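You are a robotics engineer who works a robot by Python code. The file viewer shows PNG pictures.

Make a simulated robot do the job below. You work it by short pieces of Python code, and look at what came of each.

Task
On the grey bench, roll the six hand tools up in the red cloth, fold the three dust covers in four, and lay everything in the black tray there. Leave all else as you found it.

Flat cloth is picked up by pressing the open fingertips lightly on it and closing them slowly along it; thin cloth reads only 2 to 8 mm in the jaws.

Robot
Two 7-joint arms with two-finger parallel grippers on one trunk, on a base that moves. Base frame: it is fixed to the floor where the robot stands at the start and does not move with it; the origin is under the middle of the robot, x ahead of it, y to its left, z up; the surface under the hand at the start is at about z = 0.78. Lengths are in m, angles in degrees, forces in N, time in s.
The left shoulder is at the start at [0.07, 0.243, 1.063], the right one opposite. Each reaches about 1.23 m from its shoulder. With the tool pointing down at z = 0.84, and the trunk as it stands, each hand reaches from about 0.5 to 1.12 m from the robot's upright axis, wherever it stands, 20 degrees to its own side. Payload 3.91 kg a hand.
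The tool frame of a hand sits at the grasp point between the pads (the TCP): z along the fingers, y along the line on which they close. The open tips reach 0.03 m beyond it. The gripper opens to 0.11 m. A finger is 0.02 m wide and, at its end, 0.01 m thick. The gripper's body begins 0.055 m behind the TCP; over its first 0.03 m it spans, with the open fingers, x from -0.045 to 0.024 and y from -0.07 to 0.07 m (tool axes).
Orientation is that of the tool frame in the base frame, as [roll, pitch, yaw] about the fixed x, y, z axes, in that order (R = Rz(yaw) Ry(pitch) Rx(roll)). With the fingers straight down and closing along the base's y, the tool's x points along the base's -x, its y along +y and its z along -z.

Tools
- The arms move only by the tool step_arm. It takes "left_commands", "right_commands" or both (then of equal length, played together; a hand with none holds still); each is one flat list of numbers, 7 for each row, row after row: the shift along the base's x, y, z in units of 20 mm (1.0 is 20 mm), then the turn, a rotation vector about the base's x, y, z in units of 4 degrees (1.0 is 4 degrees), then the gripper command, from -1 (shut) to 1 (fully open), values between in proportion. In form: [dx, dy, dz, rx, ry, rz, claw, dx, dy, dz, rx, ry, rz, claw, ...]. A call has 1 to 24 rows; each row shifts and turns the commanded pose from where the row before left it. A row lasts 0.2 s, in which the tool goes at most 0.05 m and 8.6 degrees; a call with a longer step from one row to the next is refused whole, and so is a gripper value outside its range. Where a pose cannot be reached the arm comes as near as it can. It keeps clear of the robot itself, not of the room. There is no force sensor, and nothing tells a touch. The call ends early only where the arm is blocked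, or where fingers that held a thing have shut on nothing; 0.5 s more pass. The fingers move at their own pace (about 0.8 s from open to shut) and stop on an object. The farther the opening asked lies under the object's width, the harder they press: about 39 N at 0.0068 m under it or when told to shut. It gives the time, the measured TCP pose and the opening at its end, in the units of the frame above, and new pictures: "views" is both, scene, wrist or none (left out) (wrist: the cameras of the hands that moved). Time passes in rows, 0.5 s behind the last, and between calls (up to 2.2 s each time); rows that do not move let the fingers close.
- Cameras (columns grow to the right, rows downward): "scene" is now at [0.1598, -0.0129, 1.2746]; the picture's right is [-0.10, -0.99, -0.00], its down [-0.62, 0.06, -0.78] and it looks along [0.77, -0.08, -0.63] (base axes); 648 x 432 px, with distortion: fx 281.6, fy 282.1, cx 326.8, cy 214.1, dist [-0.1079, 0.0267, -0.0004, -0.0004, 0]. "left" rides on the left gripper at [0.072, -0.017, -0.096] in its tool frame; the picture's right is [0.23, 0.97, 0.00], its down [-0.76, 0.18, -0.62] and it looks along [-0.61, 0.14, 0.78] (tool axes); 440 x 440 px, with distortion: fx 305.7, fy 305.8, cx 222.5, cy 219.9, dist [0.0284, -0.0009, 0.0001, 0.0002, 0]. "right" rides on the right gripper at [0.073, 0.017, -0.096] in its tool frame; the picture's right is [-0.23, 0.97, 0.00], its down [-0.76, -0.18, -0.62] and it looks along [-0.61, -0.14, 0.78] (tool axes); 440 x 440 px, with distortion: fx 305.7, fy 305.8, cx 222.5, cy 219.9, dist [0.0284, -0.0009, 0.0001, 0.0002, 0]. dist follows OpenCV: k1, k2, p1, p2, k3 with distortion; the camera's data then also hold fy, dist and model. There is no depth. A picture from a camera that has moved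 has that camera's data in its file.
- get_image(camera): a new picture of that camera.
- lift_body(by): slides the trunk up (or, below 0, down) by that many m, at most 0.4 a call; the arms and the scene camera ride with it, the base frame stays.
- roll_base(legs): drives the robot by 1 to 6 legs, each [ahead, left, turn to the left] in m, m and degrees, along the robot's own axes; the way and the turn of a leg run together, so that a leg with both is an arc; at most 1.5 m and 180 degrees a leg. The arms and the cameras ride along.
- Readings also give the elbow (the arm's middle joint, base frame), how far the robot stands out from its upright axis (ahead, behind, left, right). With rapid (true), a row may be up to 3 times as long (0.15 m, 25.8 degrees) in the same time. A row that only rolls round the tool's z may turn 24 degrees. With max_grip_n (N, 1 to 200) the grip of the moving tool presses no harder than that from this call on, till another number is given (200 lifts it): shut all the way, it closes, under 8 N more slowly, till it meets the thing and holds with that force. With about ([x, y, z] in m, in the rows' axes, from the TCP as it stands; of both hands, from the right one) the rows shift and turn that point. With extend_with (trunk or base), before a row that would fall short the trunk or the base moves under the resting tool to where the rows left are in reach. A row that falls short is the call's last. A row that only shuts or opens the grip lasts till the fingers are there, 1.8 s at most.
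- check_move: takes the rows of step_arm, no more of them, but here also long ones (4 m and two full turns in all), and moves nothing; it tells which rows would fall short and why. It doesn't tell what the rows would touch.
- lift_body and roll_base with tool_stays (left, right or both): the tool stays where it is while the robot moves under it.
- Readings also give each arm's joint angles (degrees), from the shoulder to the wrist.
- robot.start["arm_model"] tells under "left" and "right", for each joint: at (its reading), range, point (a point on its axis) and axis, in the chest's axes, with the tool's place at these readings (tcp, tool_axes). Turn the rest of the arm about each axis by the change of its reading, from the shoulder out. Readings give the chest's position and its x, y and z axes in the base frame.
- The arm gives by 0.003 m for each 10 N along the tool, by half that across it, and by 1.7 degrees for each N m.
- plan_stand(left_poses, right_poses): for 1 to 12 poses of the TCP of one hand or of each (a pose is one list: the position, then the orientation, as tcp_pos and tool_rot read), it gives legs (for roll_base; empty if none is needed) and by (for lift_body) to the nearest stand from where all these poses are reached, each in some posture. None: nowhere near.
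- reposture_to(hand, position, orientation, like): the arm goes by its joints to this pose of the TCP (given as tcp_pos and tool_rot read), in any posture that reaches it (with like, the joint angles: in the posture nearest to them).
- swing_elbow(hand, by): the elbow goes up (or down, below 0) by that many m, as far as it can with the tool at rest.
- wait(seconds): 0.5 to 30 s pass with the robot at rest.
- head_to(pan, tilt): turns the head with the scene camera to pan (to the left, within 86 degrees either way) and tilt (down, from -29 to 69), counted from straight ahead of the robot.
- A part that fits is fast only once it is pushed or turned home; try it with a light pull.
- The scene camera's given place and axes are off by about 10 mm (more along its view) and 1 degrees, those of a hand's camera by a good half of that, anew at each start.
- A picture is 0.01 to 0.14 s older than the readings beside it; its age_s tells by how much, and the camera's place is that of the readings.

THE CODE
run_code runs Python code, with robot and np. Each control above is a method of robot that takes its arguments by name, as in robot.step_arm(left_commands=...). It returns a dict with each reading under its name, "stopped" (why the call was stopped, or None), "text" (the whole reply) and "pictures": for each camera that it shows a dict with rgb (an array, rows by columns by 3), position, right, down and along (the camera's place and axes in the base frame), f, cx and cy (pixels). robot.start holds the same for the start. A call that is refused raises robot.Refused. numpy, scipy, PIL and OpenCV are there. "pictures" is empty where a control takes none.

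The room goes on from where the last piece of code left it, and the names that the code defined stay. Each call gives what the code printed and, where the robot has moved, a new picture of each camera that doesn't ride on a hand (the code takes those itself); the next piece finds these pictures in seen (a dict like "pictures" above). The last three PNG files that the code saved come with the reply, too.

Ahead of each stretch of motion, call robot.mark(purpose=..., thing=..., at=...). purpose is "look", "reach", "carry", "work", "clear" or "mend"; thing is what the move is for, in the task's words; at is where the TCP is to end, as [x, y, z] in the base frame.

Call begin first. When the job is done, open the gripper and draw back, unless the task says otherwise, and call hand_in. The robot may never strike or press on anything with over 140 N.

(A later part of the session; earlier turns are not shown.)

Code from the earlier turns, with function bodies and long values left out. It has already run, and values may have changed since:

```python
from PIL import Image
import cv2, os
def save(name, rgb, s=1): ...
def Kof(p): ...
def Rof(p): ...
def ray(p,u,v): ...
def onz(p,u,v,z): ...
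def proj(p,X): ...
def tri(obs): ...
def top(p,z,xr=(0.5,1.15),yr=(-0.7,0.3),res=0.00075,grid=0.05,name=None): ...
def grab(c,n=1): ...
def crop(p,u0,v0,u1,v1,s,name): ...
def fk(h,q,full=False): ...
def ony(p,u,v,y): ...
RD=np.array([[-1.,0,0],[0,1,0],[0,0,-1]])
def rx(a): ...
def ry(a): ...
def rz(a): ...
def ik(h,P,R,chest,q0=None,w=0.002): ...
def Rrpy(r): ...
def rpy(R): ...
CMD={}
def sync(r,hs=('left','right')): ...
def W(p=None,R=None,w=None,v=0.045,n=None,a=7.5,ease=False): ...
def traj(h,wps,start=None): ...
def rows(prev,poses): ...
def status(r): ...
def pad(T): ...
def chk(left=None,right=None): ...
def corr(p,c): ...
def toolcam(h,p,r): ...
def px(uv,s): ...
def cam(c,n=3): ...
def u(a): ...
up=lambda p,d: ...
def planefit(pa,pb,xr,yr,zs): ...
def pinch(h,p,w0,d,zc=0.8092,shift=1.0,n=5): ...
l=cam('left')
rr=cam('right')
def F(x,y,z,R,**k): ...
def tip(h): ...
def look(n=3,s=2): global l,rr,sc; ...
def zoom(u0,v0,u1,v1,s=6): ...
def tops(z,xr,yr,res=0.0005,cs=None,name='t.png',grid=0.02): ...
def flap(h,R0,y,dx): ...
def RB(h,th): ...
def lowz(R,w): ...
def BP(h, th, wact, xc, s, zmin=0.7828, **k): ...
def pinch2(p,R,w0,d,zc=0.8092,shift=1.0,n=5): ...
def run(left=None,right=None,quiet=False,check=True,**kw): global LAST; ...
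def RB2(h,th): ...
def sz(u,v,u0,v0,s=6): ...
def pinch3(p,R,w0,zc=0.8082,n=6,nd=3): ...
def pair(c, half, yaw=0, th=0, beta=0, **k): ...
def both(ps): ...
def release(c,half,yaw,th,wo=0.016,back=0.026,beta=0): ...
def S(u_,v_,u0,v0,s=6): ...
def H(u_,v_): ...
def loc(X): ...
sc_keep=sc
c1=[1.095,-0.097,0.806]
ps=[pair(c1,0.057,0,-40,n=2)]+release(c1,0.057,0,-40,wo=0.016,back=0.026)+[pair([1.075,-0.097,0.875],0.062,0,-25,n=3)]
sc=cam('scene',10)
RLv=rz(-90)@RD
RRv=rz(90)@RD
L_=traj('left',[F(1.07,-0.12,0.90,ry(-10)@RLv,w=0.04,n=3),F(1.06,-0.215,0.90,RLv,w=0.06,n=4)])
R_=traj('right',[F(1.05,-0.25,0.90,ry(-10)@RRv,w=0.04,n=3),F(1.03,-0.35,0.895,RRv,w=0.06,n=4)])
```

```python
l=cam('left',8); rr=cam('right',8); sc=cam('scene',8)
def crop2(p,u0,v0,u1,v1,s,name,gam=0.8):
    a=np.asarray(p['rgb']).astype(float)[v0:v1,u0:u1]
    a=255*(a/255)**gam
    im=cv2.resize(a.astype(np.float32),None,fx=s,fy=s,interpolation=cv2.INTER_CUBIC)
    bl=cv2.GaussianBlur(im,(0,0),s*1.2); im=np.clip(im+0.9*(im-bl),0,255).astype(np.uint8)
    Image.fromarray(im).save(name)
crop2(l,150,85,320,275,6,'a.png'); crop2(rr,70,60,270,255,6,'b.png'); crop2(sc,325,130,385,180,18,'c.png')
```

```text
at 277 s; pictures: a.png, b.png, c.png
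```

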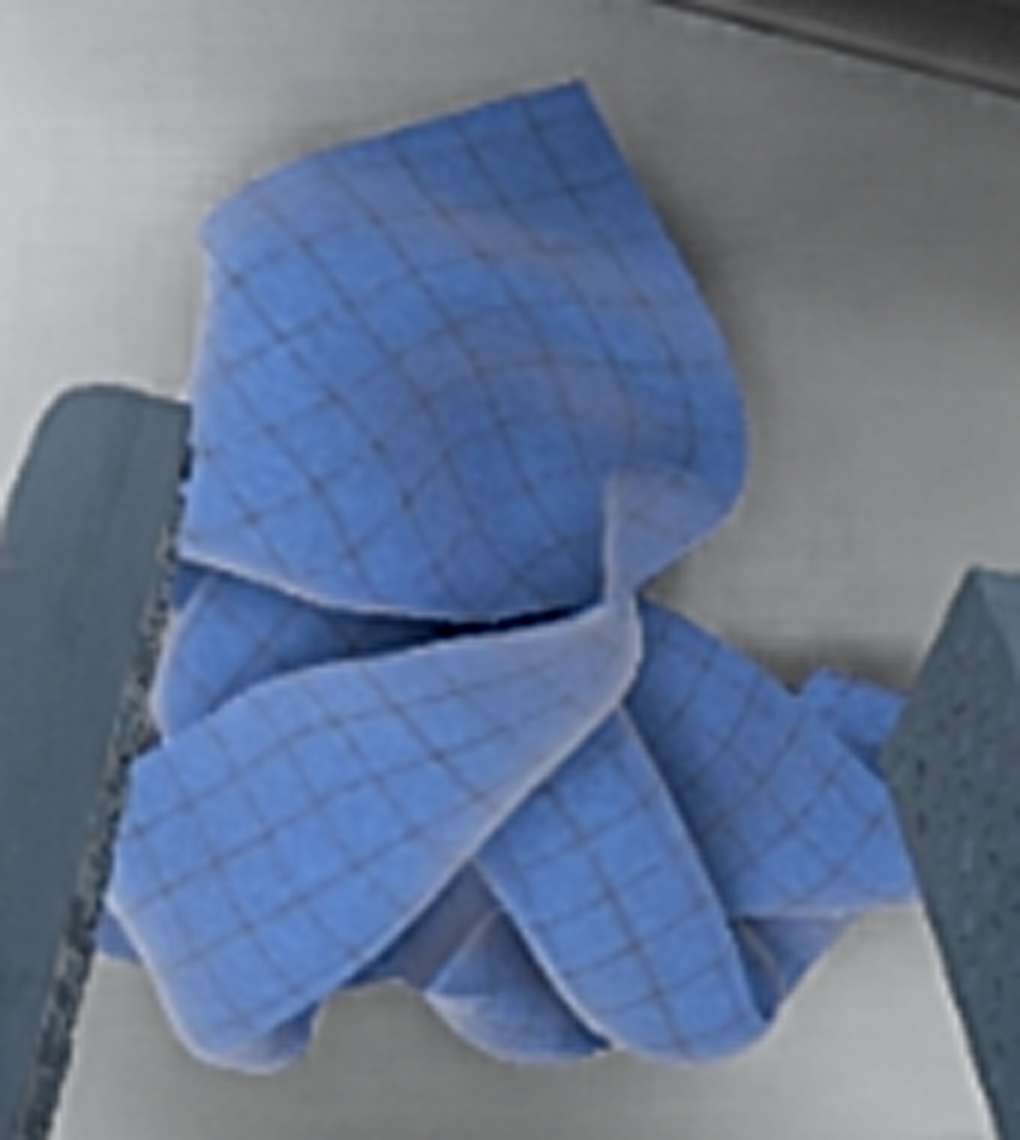

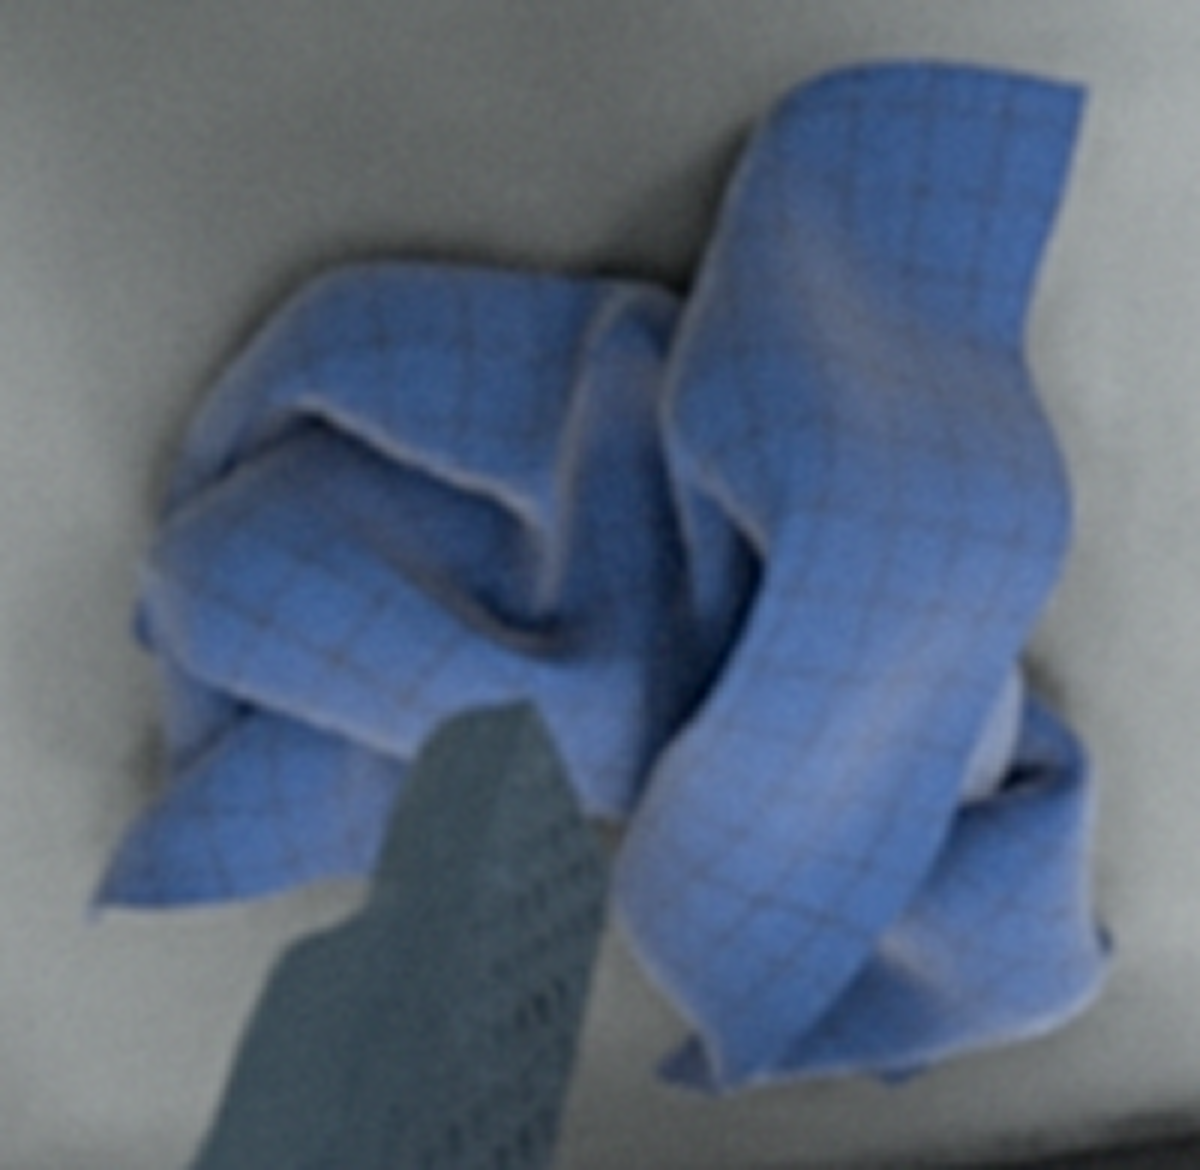

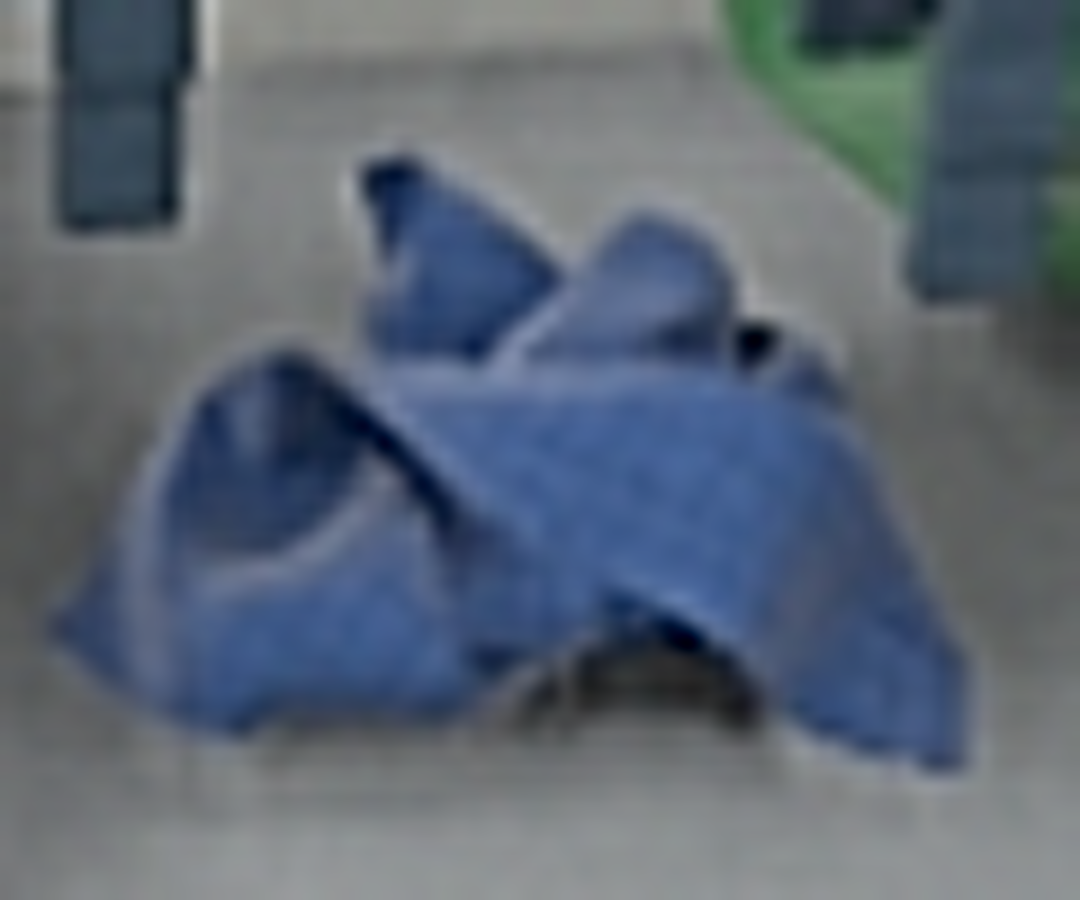

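```python
La=lambda u_,v_:(l,*S(u_,v_,150,85)); Rb=lambda u_,v_:(rr,*S(u_,v_,70,60)); Sc=lambda u_,v_:(sc,*S(u_,v_,325,130,18))
for nm,ob in [('A',[La(582,80),Sc(50,628)]),('A3',[La(582,80),Sc(50,628),Rb(895,1082)]),('B',[Rb(1087,90),Sc(955,770)]),('arch',[La(625,590),Rb(725,1090),Sc(290,352)]),('A side',[La(203,232),Sc(235,735)]),('A side2',[La(203,232),Rb(1110,945)]),('C?',[Rb(90,915),Sc(365,172)])]:
    X,res=tri(ob); print(nm,X.round(4),np.round(res,4))
Image.fromarray(np.hstack([top(l,0.786,(0.98,1.12),(-0.32,-0.18),res=0.0002,grid=0.02),top(rr,0.786,(0.97,1.11),(-0.40,-0.26),res=0.0002,grid=0.02)[:700]])).save('t.png')
```

```text
A [ 1.0665 -0.2093  0.7799] [0.0001 0.0001]
A3 [ 1.0667 -0.2092  0.7802] [0.0002 0.0004 0.0006]
B [ 1.0044 -0.3638  0.7796] [0.0004 0.0004]
arch [ 1.0815 -0.2544  0.8264] [0.0007 0.0007 0.0009]
A side [ 1.0224 -0.2362  0.7883] [0.0003 0.0003]
A side2 [ 1.023  -0.2368  0.7878] [0.0006 0.0006]
C? [ 1.176  -0.2877  0.7976] [0.0006 0.0006]
Traceback (most recent call last):
  File "code87", line 4, in <module>
    Image.fromarray(np.hstack([top(l,0.786,(0.98,1.12),(-0.32,-0.18),res=0.0002,grid=0.02),top(rr,0.786,(0.97,1.11),(-0.40,-0.26),res=0.0002,grid=0.02)[:700]])).save('t.png')
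                    ~~~~~~~~~^^^^^^^^^^^^^^^^^^^^^^^^^^^^^^^^^^^^^^^^^^^^^^^^^^^^^^^^^^^^^^^^^^^^^^^^^^^^^^^^^^^^^^^^^^^^^^^^^^^^^^^^^^^^^^^^^^^^^^^^^^^^^^^^^^
ValueError: all the input array dimensions except for the concatenation axis must match exactly, but along dimension 0, the array at index 0 has size 701 and the array at index 1 has size 700
at 277 s; pictures: none, as the robot has not moved
```

```python
a_=top(l,0.787,(0.98,1.12),(-0.32,-0.18),res=0.0002,grid=0.02)[:700]; b_=top(rr,0.786,(0.97,1.11),(-0.40,-0.26),res=0.0002,grid=0.02)[:700]
Image.fromarray(np.hstack([a_,b_])).save('t.png')
for nm,ob in [('B side',[Rb(800,85),Sc(965,660)]),('B edge',[Rb(1028,340),Sc(790,705)]),('B edge2',[Rb(1072,520),Sc(690,620)]),('A fold',[La(183,553),Sc(470,690)])]:
    X,res=tri(ob); print(nm,X.round(4),np.round(res,4))
```

```text
B side [ 1.0383 -0.3736  0.7769] [0.0013 0.0013]
B edge [ 1.0178 -0.3367  0.786 ] [0.0011 0.0011]
B edge2 [ 1.0174 -0.3181  0.8062] [0.0032 0.0032]
A fold [ 1.0263 -0.2805  0.7914] [0.002 0.002]
at 277 s; pictures: t.png
```

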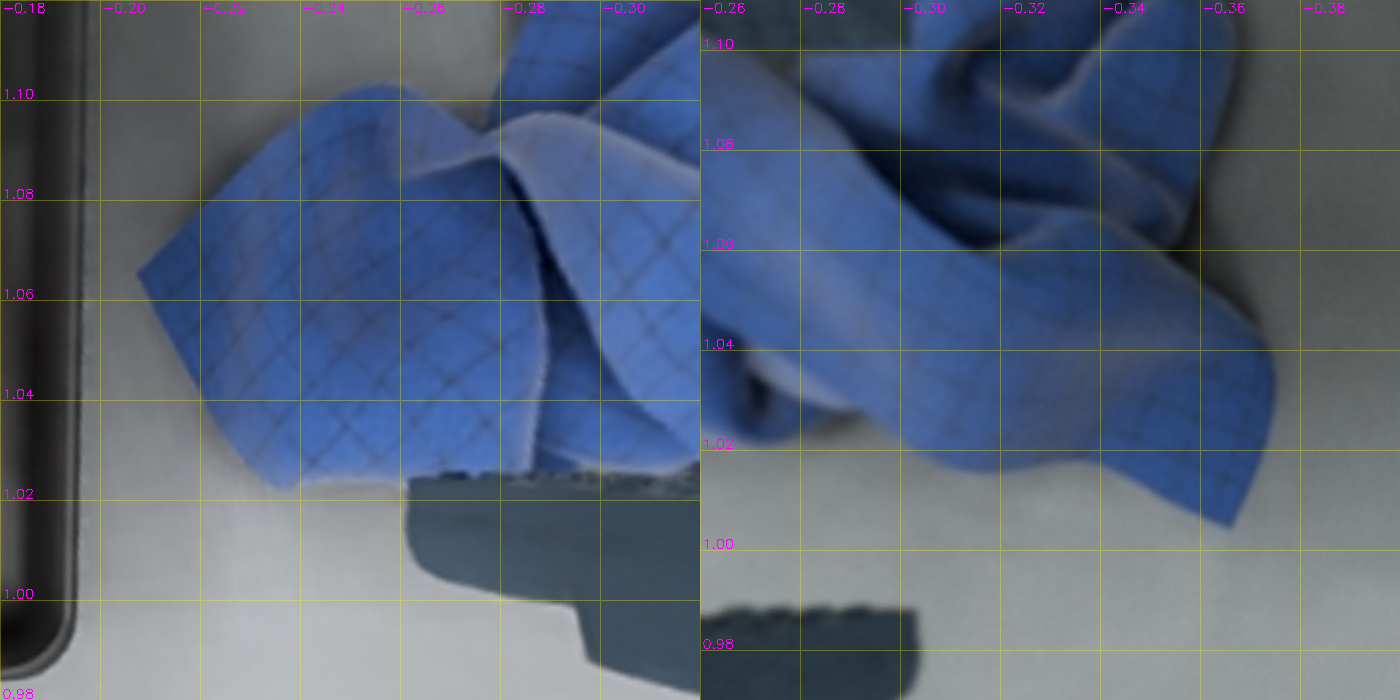

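```python
A=np.array([1.0667,-0.2092,0]); B=np.array([1.0044,-0.3638,0])
pA=A+0.017*u(-44)+0.0235*u(-142); pB=B+0.025*u(23)
RA=rz(-48)@RD; RB=rz(23)@RD
print(pA,pB)
L_=traj('left',[F(pA[0],pA[1],0.835,RA,w=0.031,n=7)]+pinch3(pA,RA,0.031,nd=3))
R_=traj('right',[F(pB[0],pB[1],0.835,RB,w=0.030,n=9)]+pinch3(pB,RB,0.030,nd=3))
chk(L_,R_);
```

```text
[ 1.06041052 -0.23547724  0.        ] [ 1.02741262 -0.35403172  0.        ]
every row is in reach
at 277 s; pictures: scene
```

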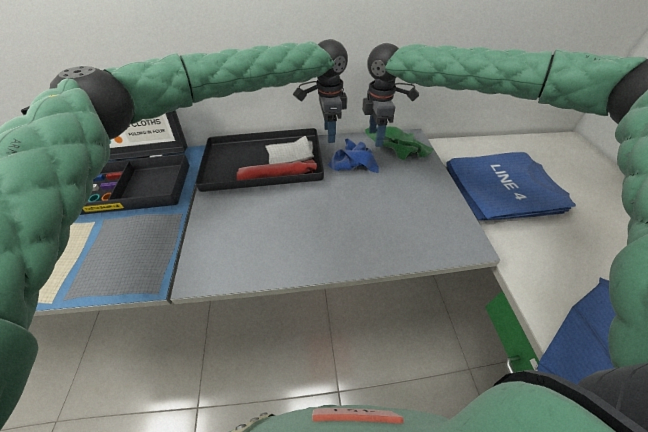

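```python
L_=traj('left',[F(pA[0],pA[1],0.835,RA,w=0.031,n=9)]+pinch3(pA,RA,0.031,nd=3)[:2])
R_=traj('right',[F(pB[0],pB[1],0.835,RB,w=0.030,n=9)]+pinch3(pB,RB,0.030,nd=3)[:2])
run(left=L_,right=R_)
look(3)
```

```text
t=280.6 stop=None
 left p=[ 1.0604 -0.2376  0.8124] err_mm=[-0.  -2.1  4.2] rot_err=[-0.3  0.   0.2] w=0.0305 q=[ 83   7 -98  70  86 -78  16] el=[0.8  0.19 1.11]
 right p=[ 1.0266 -0.3525  0.8122] err_mm=[-0.8  1.5  4. ] rot_err=[ 0.3 -0.1  0.4] w=0.0297 q=[  87   46 -104   93   86  -73   25] el=[ 0.67 -0.68  1.15]
at 281 s; pictures: scene, h.png
```

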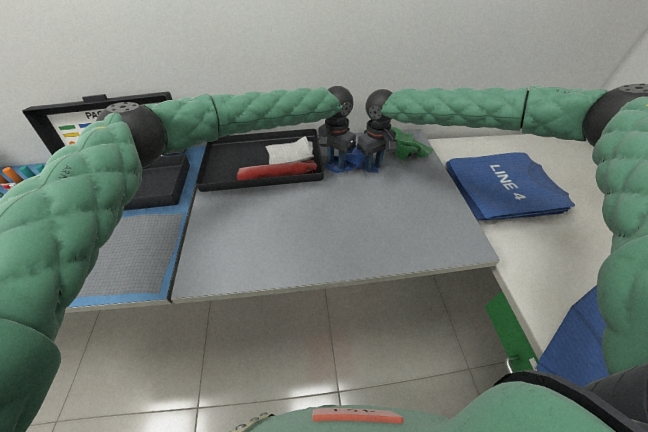

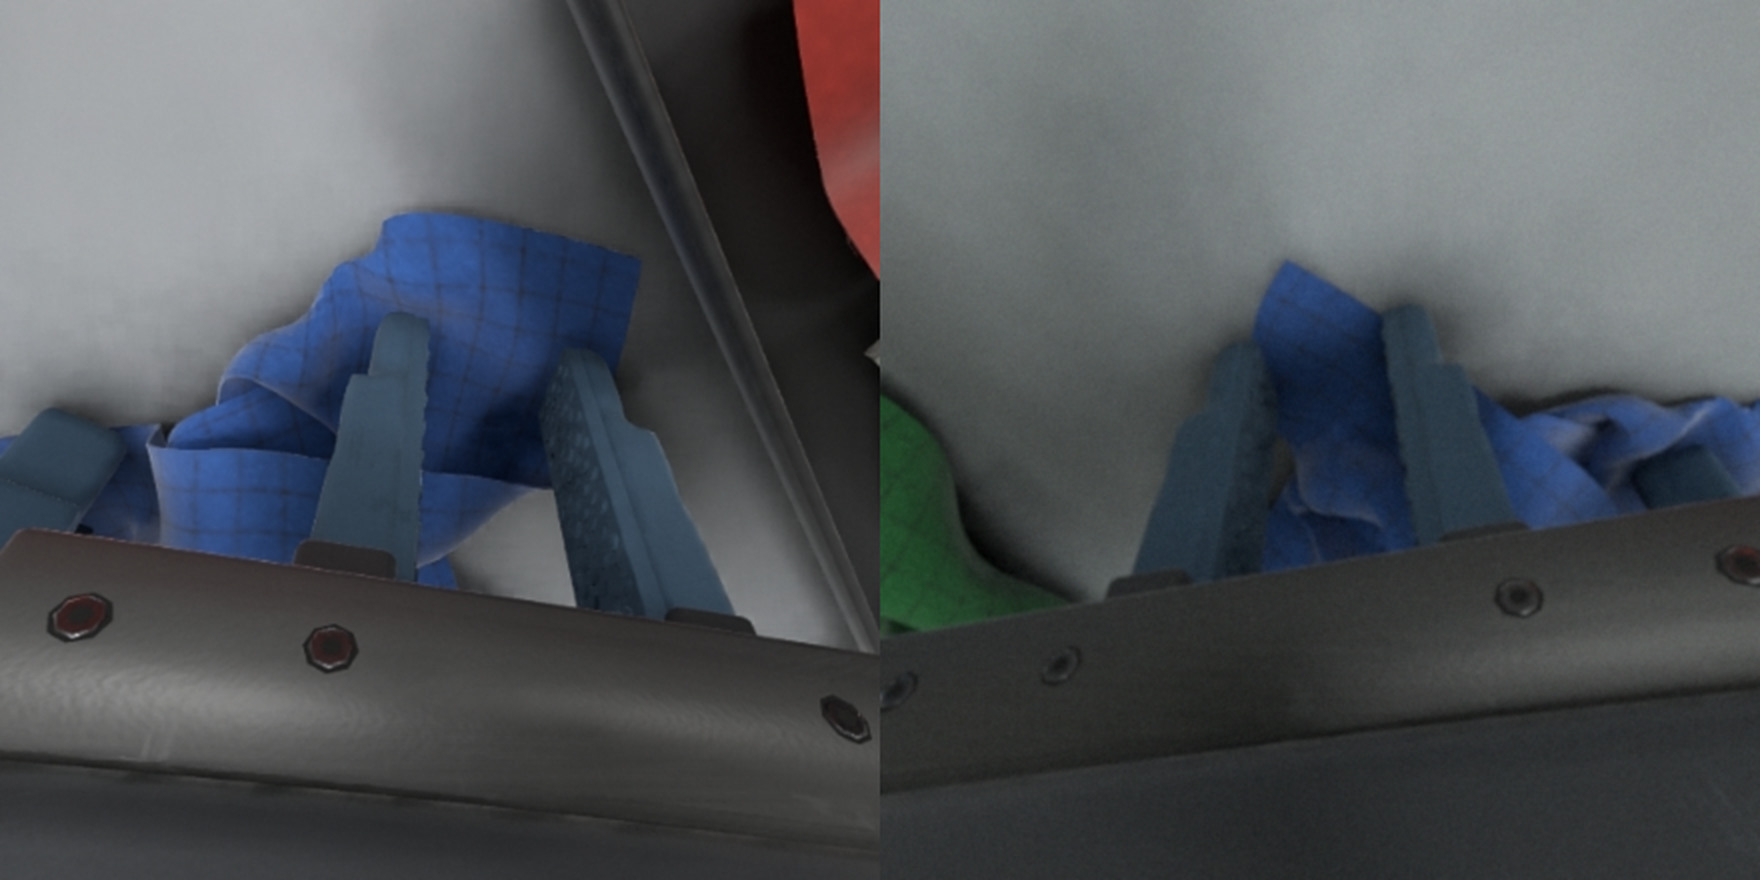

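```python
cl=[W(w=0.008,n=6),W(w=0.0,n=1),W(n=1)]
run(left=traj('left',cl),right=traj('right',cl))
look(3)
```

```text
t=288.4 stop=None
 left p=[ 1.0601 -0.2382  0.8123] err_mm=[-0.3 -2.7  4.1] rot_err=[-0.4 -0.1 -0.2] w=0.0000 q=[ 83   7 -98  70  86 -78  16] el=[0.8  0.19 1.11]
 right p=[ 1.0268 -0.3525  0.8122] err_mm=[-0.6  1.5  4. ] rot_err=[ 0.3 -0.3  0.2] w=0.0019 q=[  86   46 -104   94   86  -73   25] el=[ 0.67 -0.69  1.15]
at 288 s; pictures: scene, h.png
```

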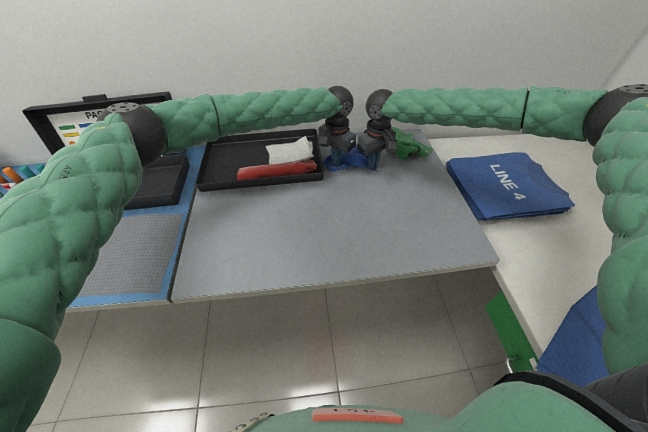

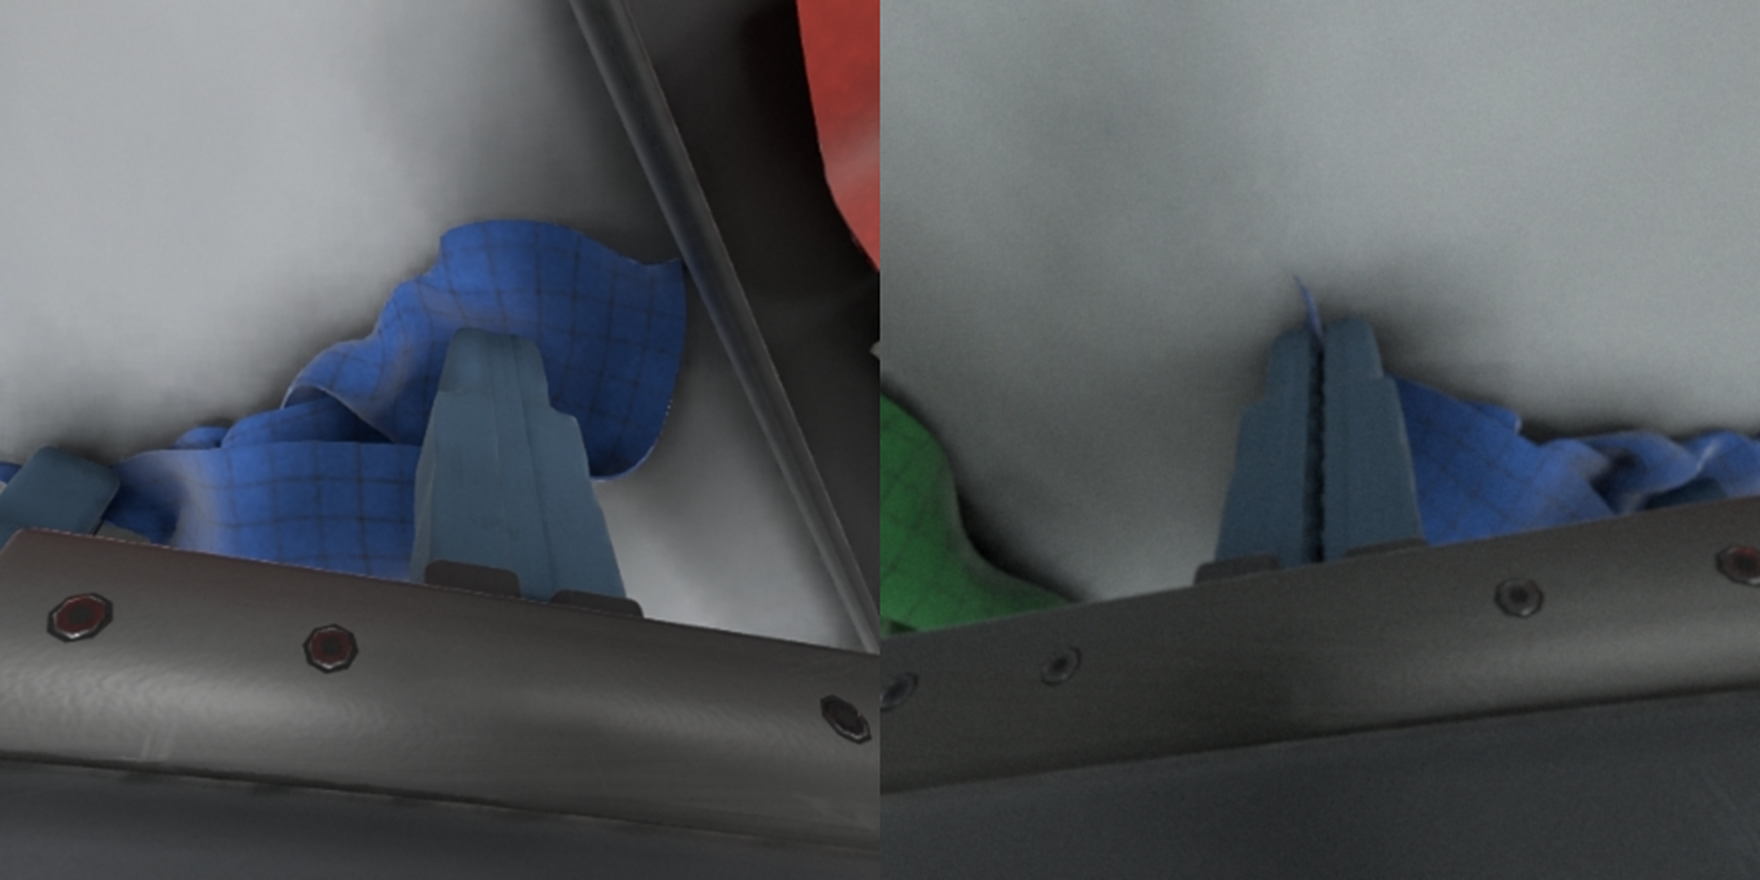

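```python
robot.mark(purpose='mend',thing='blue dust cover',at=[1.073,-0.228,0.81])
RA=rz(-92)@RD
run(left=traj('left',[W(up(CMD['left'][0],0.015),n=1),F(1.072,-0.226,0.81,RA,w=0.031,n=5)]))
look(3)
top(l,0.783,(1.01,1.13),(-0.29,-0.17),res=0.00015,grid=0.01,name='t.png');
```

```text
Traceback (most recent call last):
  File "code92", line 3, in <module>
    run(left=traj('left',[W(up(CMD['left'][0],0.015),n=1),F(1.072,-0.226,0.81,RA,w=0.031,n=5)]))
    ~~~^^^^^^^^^^^^^^^^^^^^^^^^^^^^^^^^^^^^^^^^^^^^^^^^^^^^^^^^^^^^^^^^^^^^^^^^^^^^^^^^^^^^^^^^^
  File "code55", line 15, in run
    r=robot.step_arm(**a,**kw); LAST=r
Refused: row 2 steps farther than a row can; nothing moved
at 288 s; pictures: scene
```

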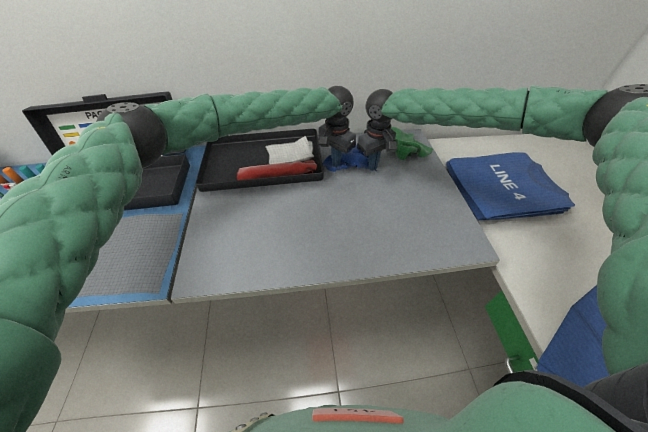

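```python
run(left=traj('left',[W(up(CMD['left'][0],0.015),n=1),F(1.072,-0.226,0.81,RA,w=0.031,n=6)]))
look(3)
top(l,0.783,(1.01,1.13),(-0.29,-0.17),res=0.00015,grid=0.01,name='t.png');
```

```text
t=290.8 stop=None
 left p=[ 1.0717 -0.2273  0.8386] err_mm=[-0.3 -1.3 -1.4] rot_err=[0.  0.1 0.1] w=0.0311 q=[ 84   8 -98  70  87 -80 -29] el=[0.81 0.2  1.12]
 right p=[ 1.027  -0.3525  0.8122] err_mm=[-0.4  1.5  4. ] rot_err=[ 0.3 -0.2  0.2] w=0.0019 q=[  87   46 -104   94   86  -74   26] el=[ 0.67 -0.69  1.15]
at 291 s; pictures: scene, h.png, t.png
```

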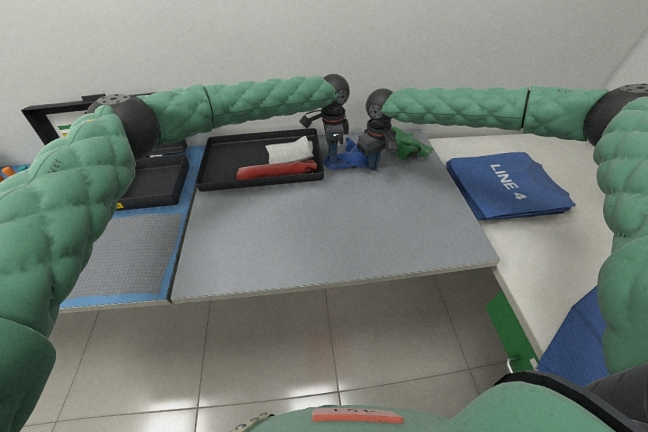

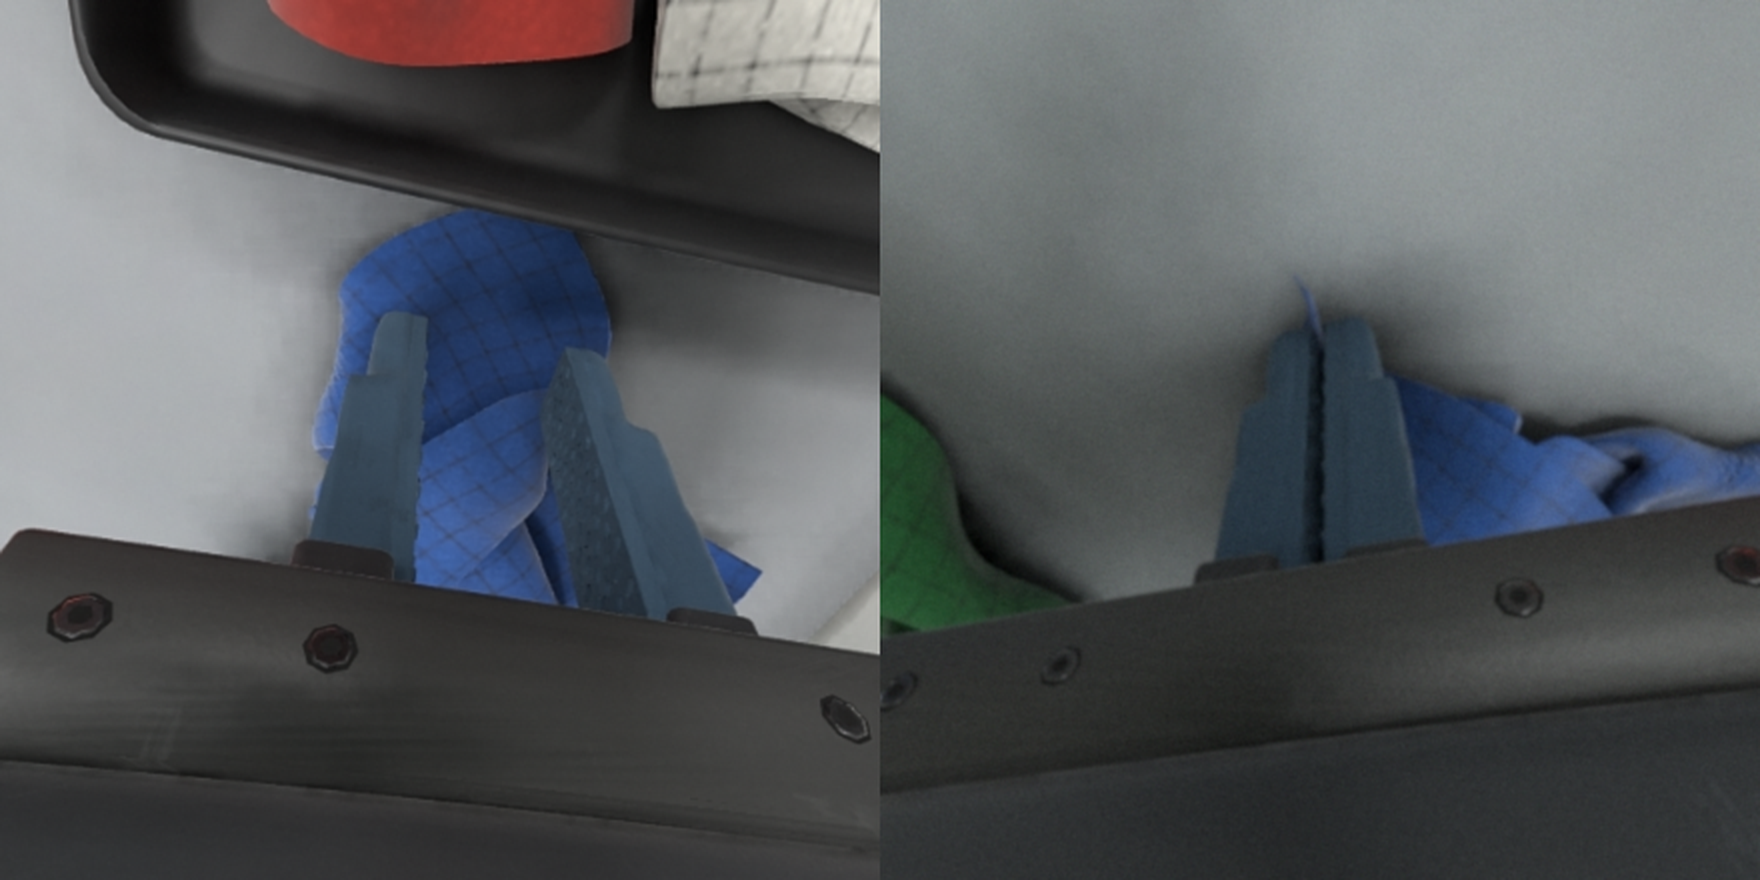

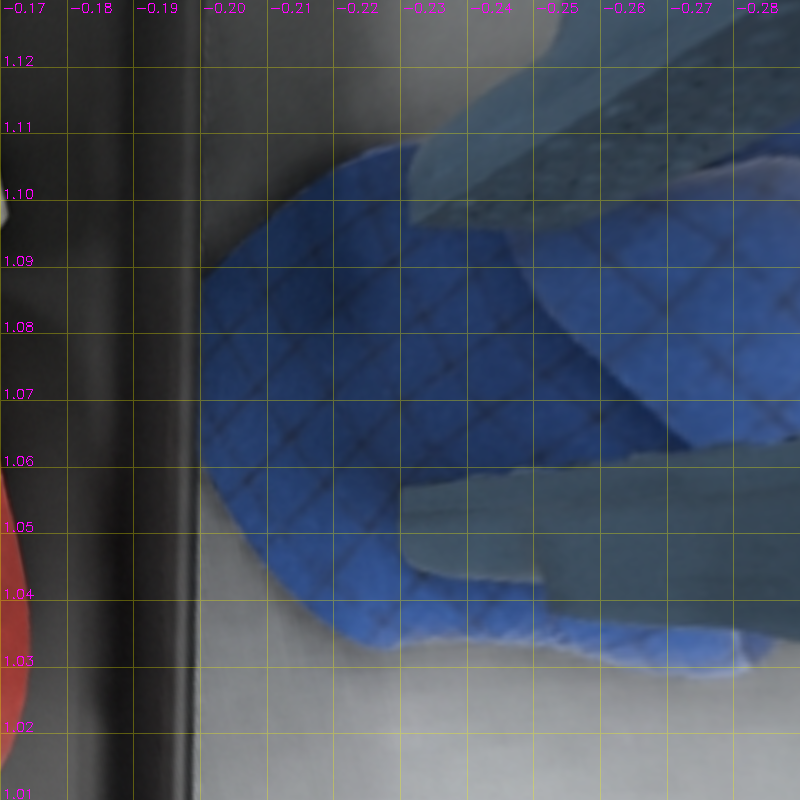

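```python
run(left=traj('left',[W(np.array([1.074,-0.2125,0.828]),RA,0.031,n=2)]+pinch3([1.074,-0.2125],RA,0.031,nd=2)[:-1]))
look(3)
```

```text
t=298.7 stop=None
 left p=[ 1.0737 -0.2137  0.8113] err_mm=[-0.3 -1.2  3.1] rot_err=[-0.1  0.   0.1] w=0.0000 q=[ 83   8 -99  70  86 -78 -30] el=[0.8  0.2  1.11]
 right p=[ 1.0269 -0.3525  0.8122] err_mm=[-0.5  1.5  4. ] rot_err=[ 0.3 -0.3  0.2] w=0.0019 q=[  87   46 -104   94   86  -74   25] el=[ 0.67 -0.69  1.15]
at 299 s; pictures: scene, h.png
```

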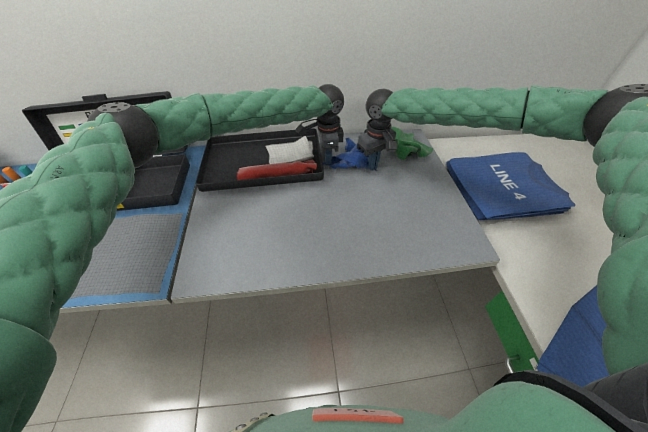

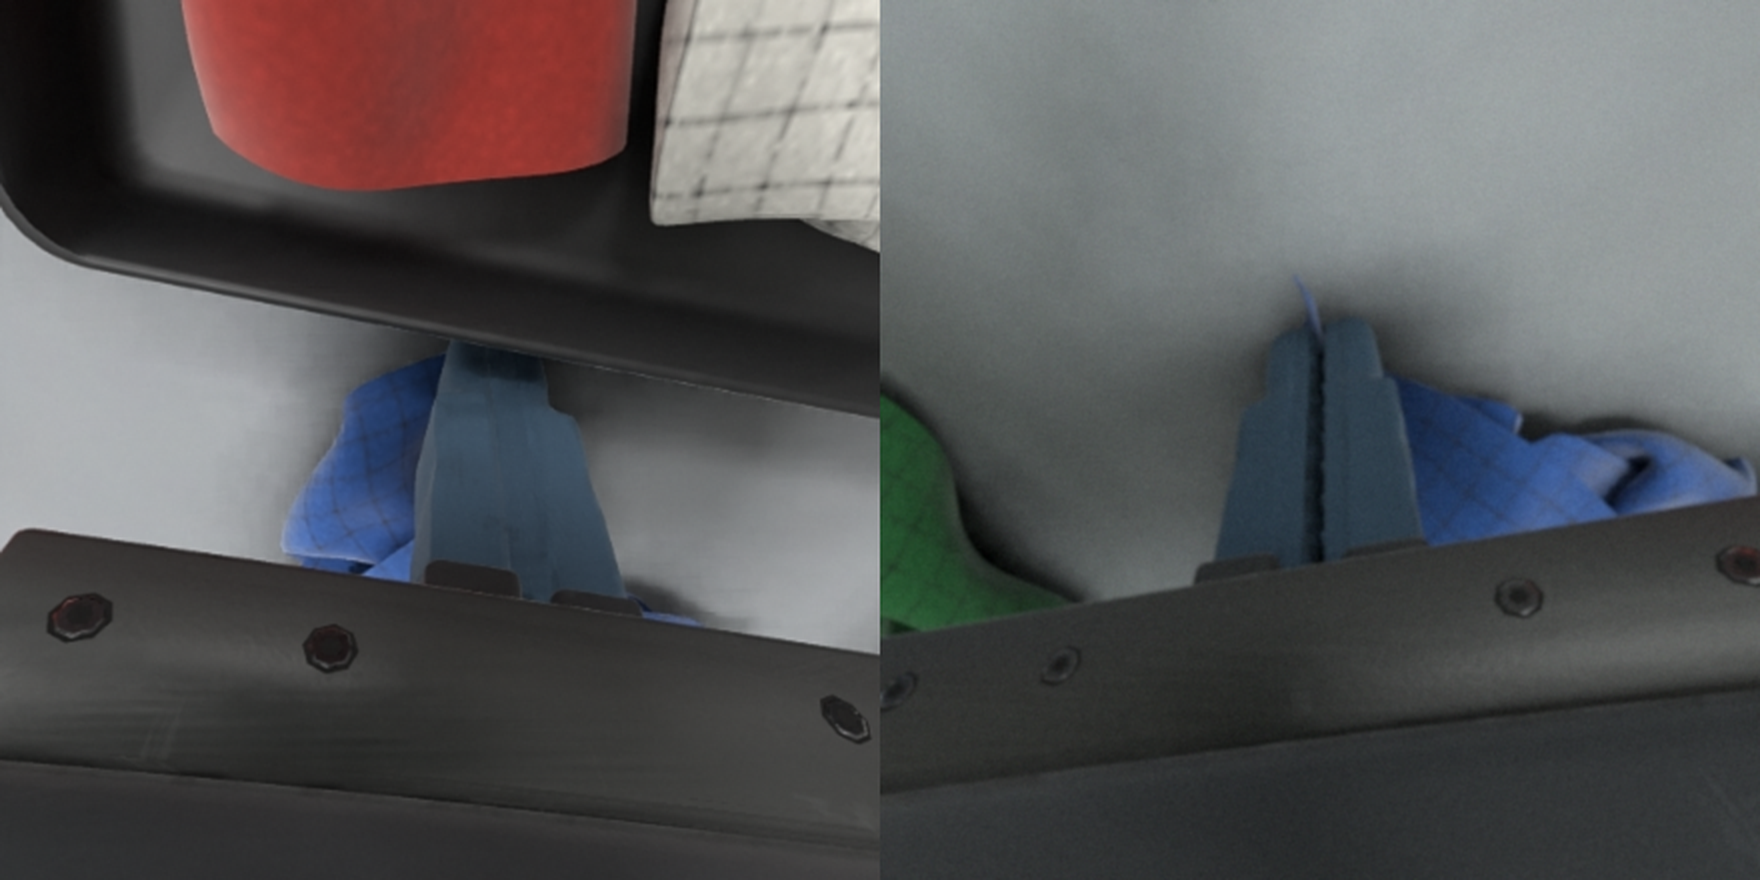

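```python
run(left=traj('left',[W(up(CMD['left'][0],0.015),n=1),F(1.064,-0.222,0.812,RA,w=0.036,n=3)]))
look(3)
top(l,0.783,(0.99,1.11),(-0.29,-0.17),res=0.00015,grid=0.01,name='t.png'); crop2(sc,315,130,385,180,16,'c.png')
```

```text
t=299.9 stop=None
 left p=[ 1.0635 -0.2226  0.8404] err_mm=[-0.5 -0.6 -1.6] rot_err=[0.  0.1 0.1] w=0.0359 q=[ 85   8 -98  72  88 -80 -28] el=[0.8  0.21 1.13]
 right p=[ 1.027  -0.3525  0.8122] err_mm=[-0.4  1.5  4. ] rot_err=[ 0.3 -0.2  0.2] w=0.0019 q=[  87   46 -104   94   86  -74   26] el=[ 0.67 -0.69  1.15]
at 300 s; pictures: scene, h.png, t.png, c.png
```

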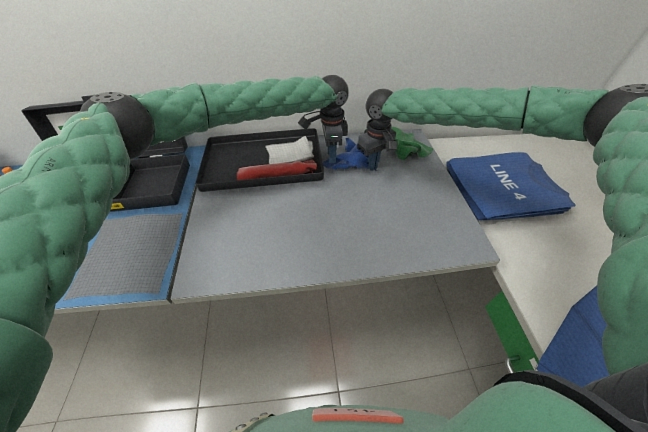

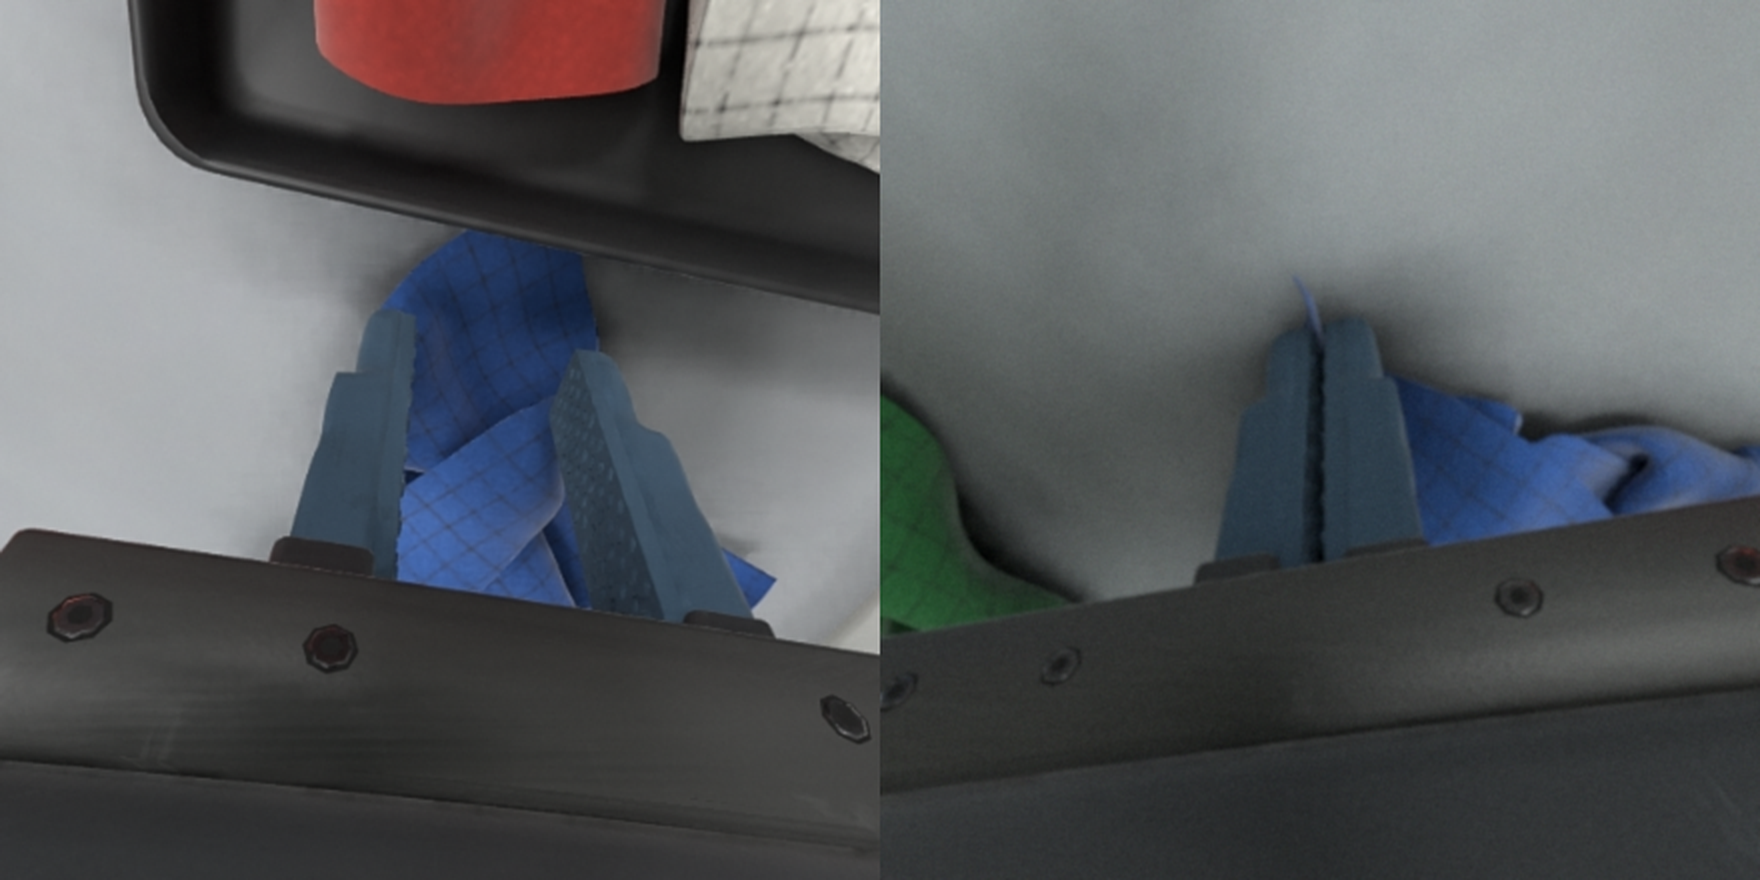

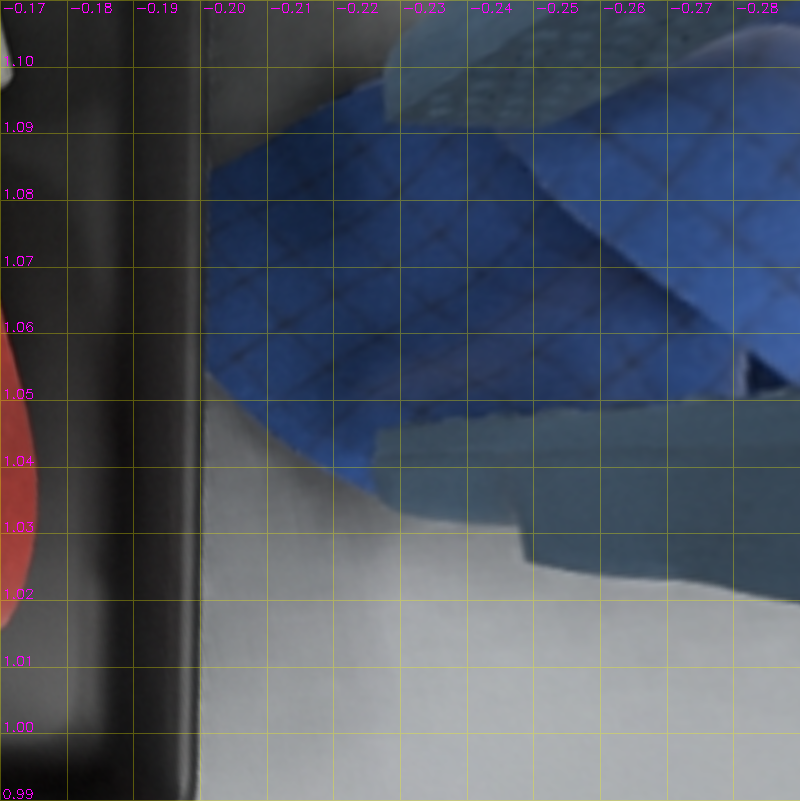

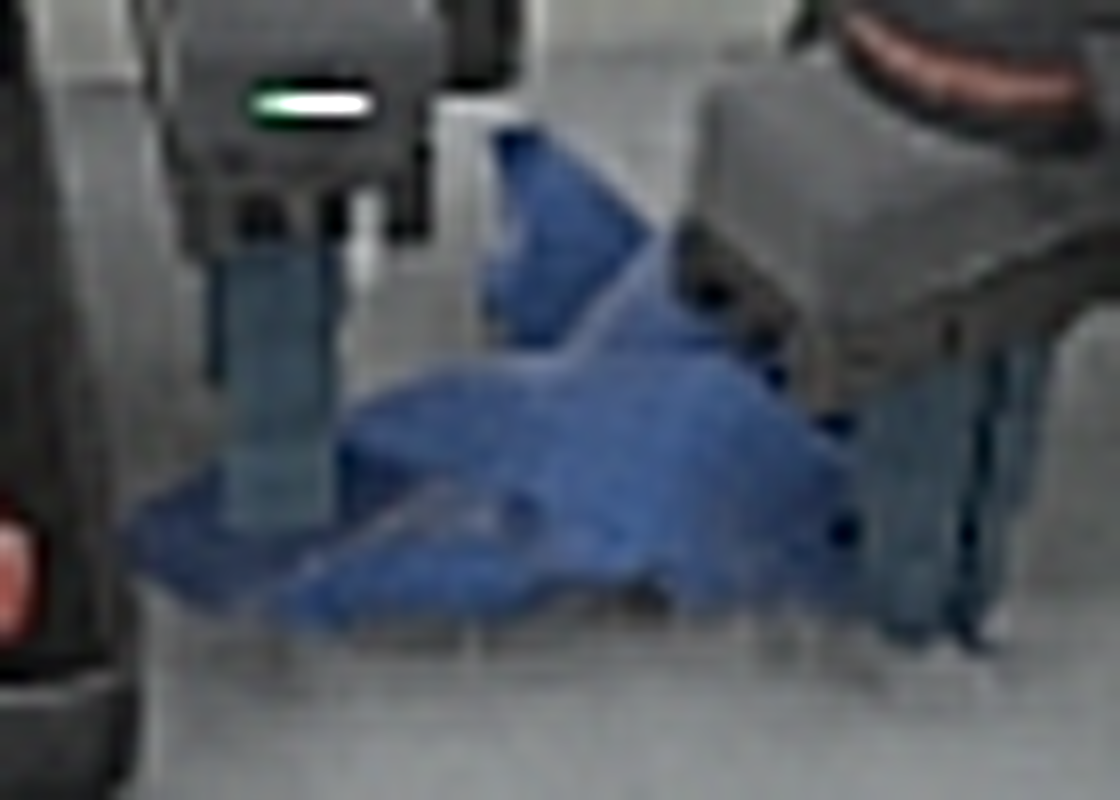

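```python
p=np.array([1.067,-0.2115,0.8085])
run(left=traj('left',[W(up(p,0.022),RA,0.068,n=2),W(up(p,0.006),n=2),W(p,n=1),W(n=1),W(w=0.008,n=5),W(w=0,n=1),W(n=1)]))
look(3)
```

```text
t=309.0 stop=None
 left p=[ 1.0672 -0.2119  0.81  ] err_mm=[ 0.2 -0.4  1.5] rot_err=[-0. -0. -0.] w=0.0027 q=[ 83   9 -99  71  86 -78 -29] el=[0.8  0.21 1.11]
 right p=[ 1.027  -0.3525  0.8122] err_mm=[-0.4  1.5  4. ] rot_err=[ 0.3 -0.3  0.2] w=0.0019 q=[  87   46 -104   94   86  -73   26] el=[ 0.67 -0.69  1.15]
at 309 s; pictures: scene, h.png
```

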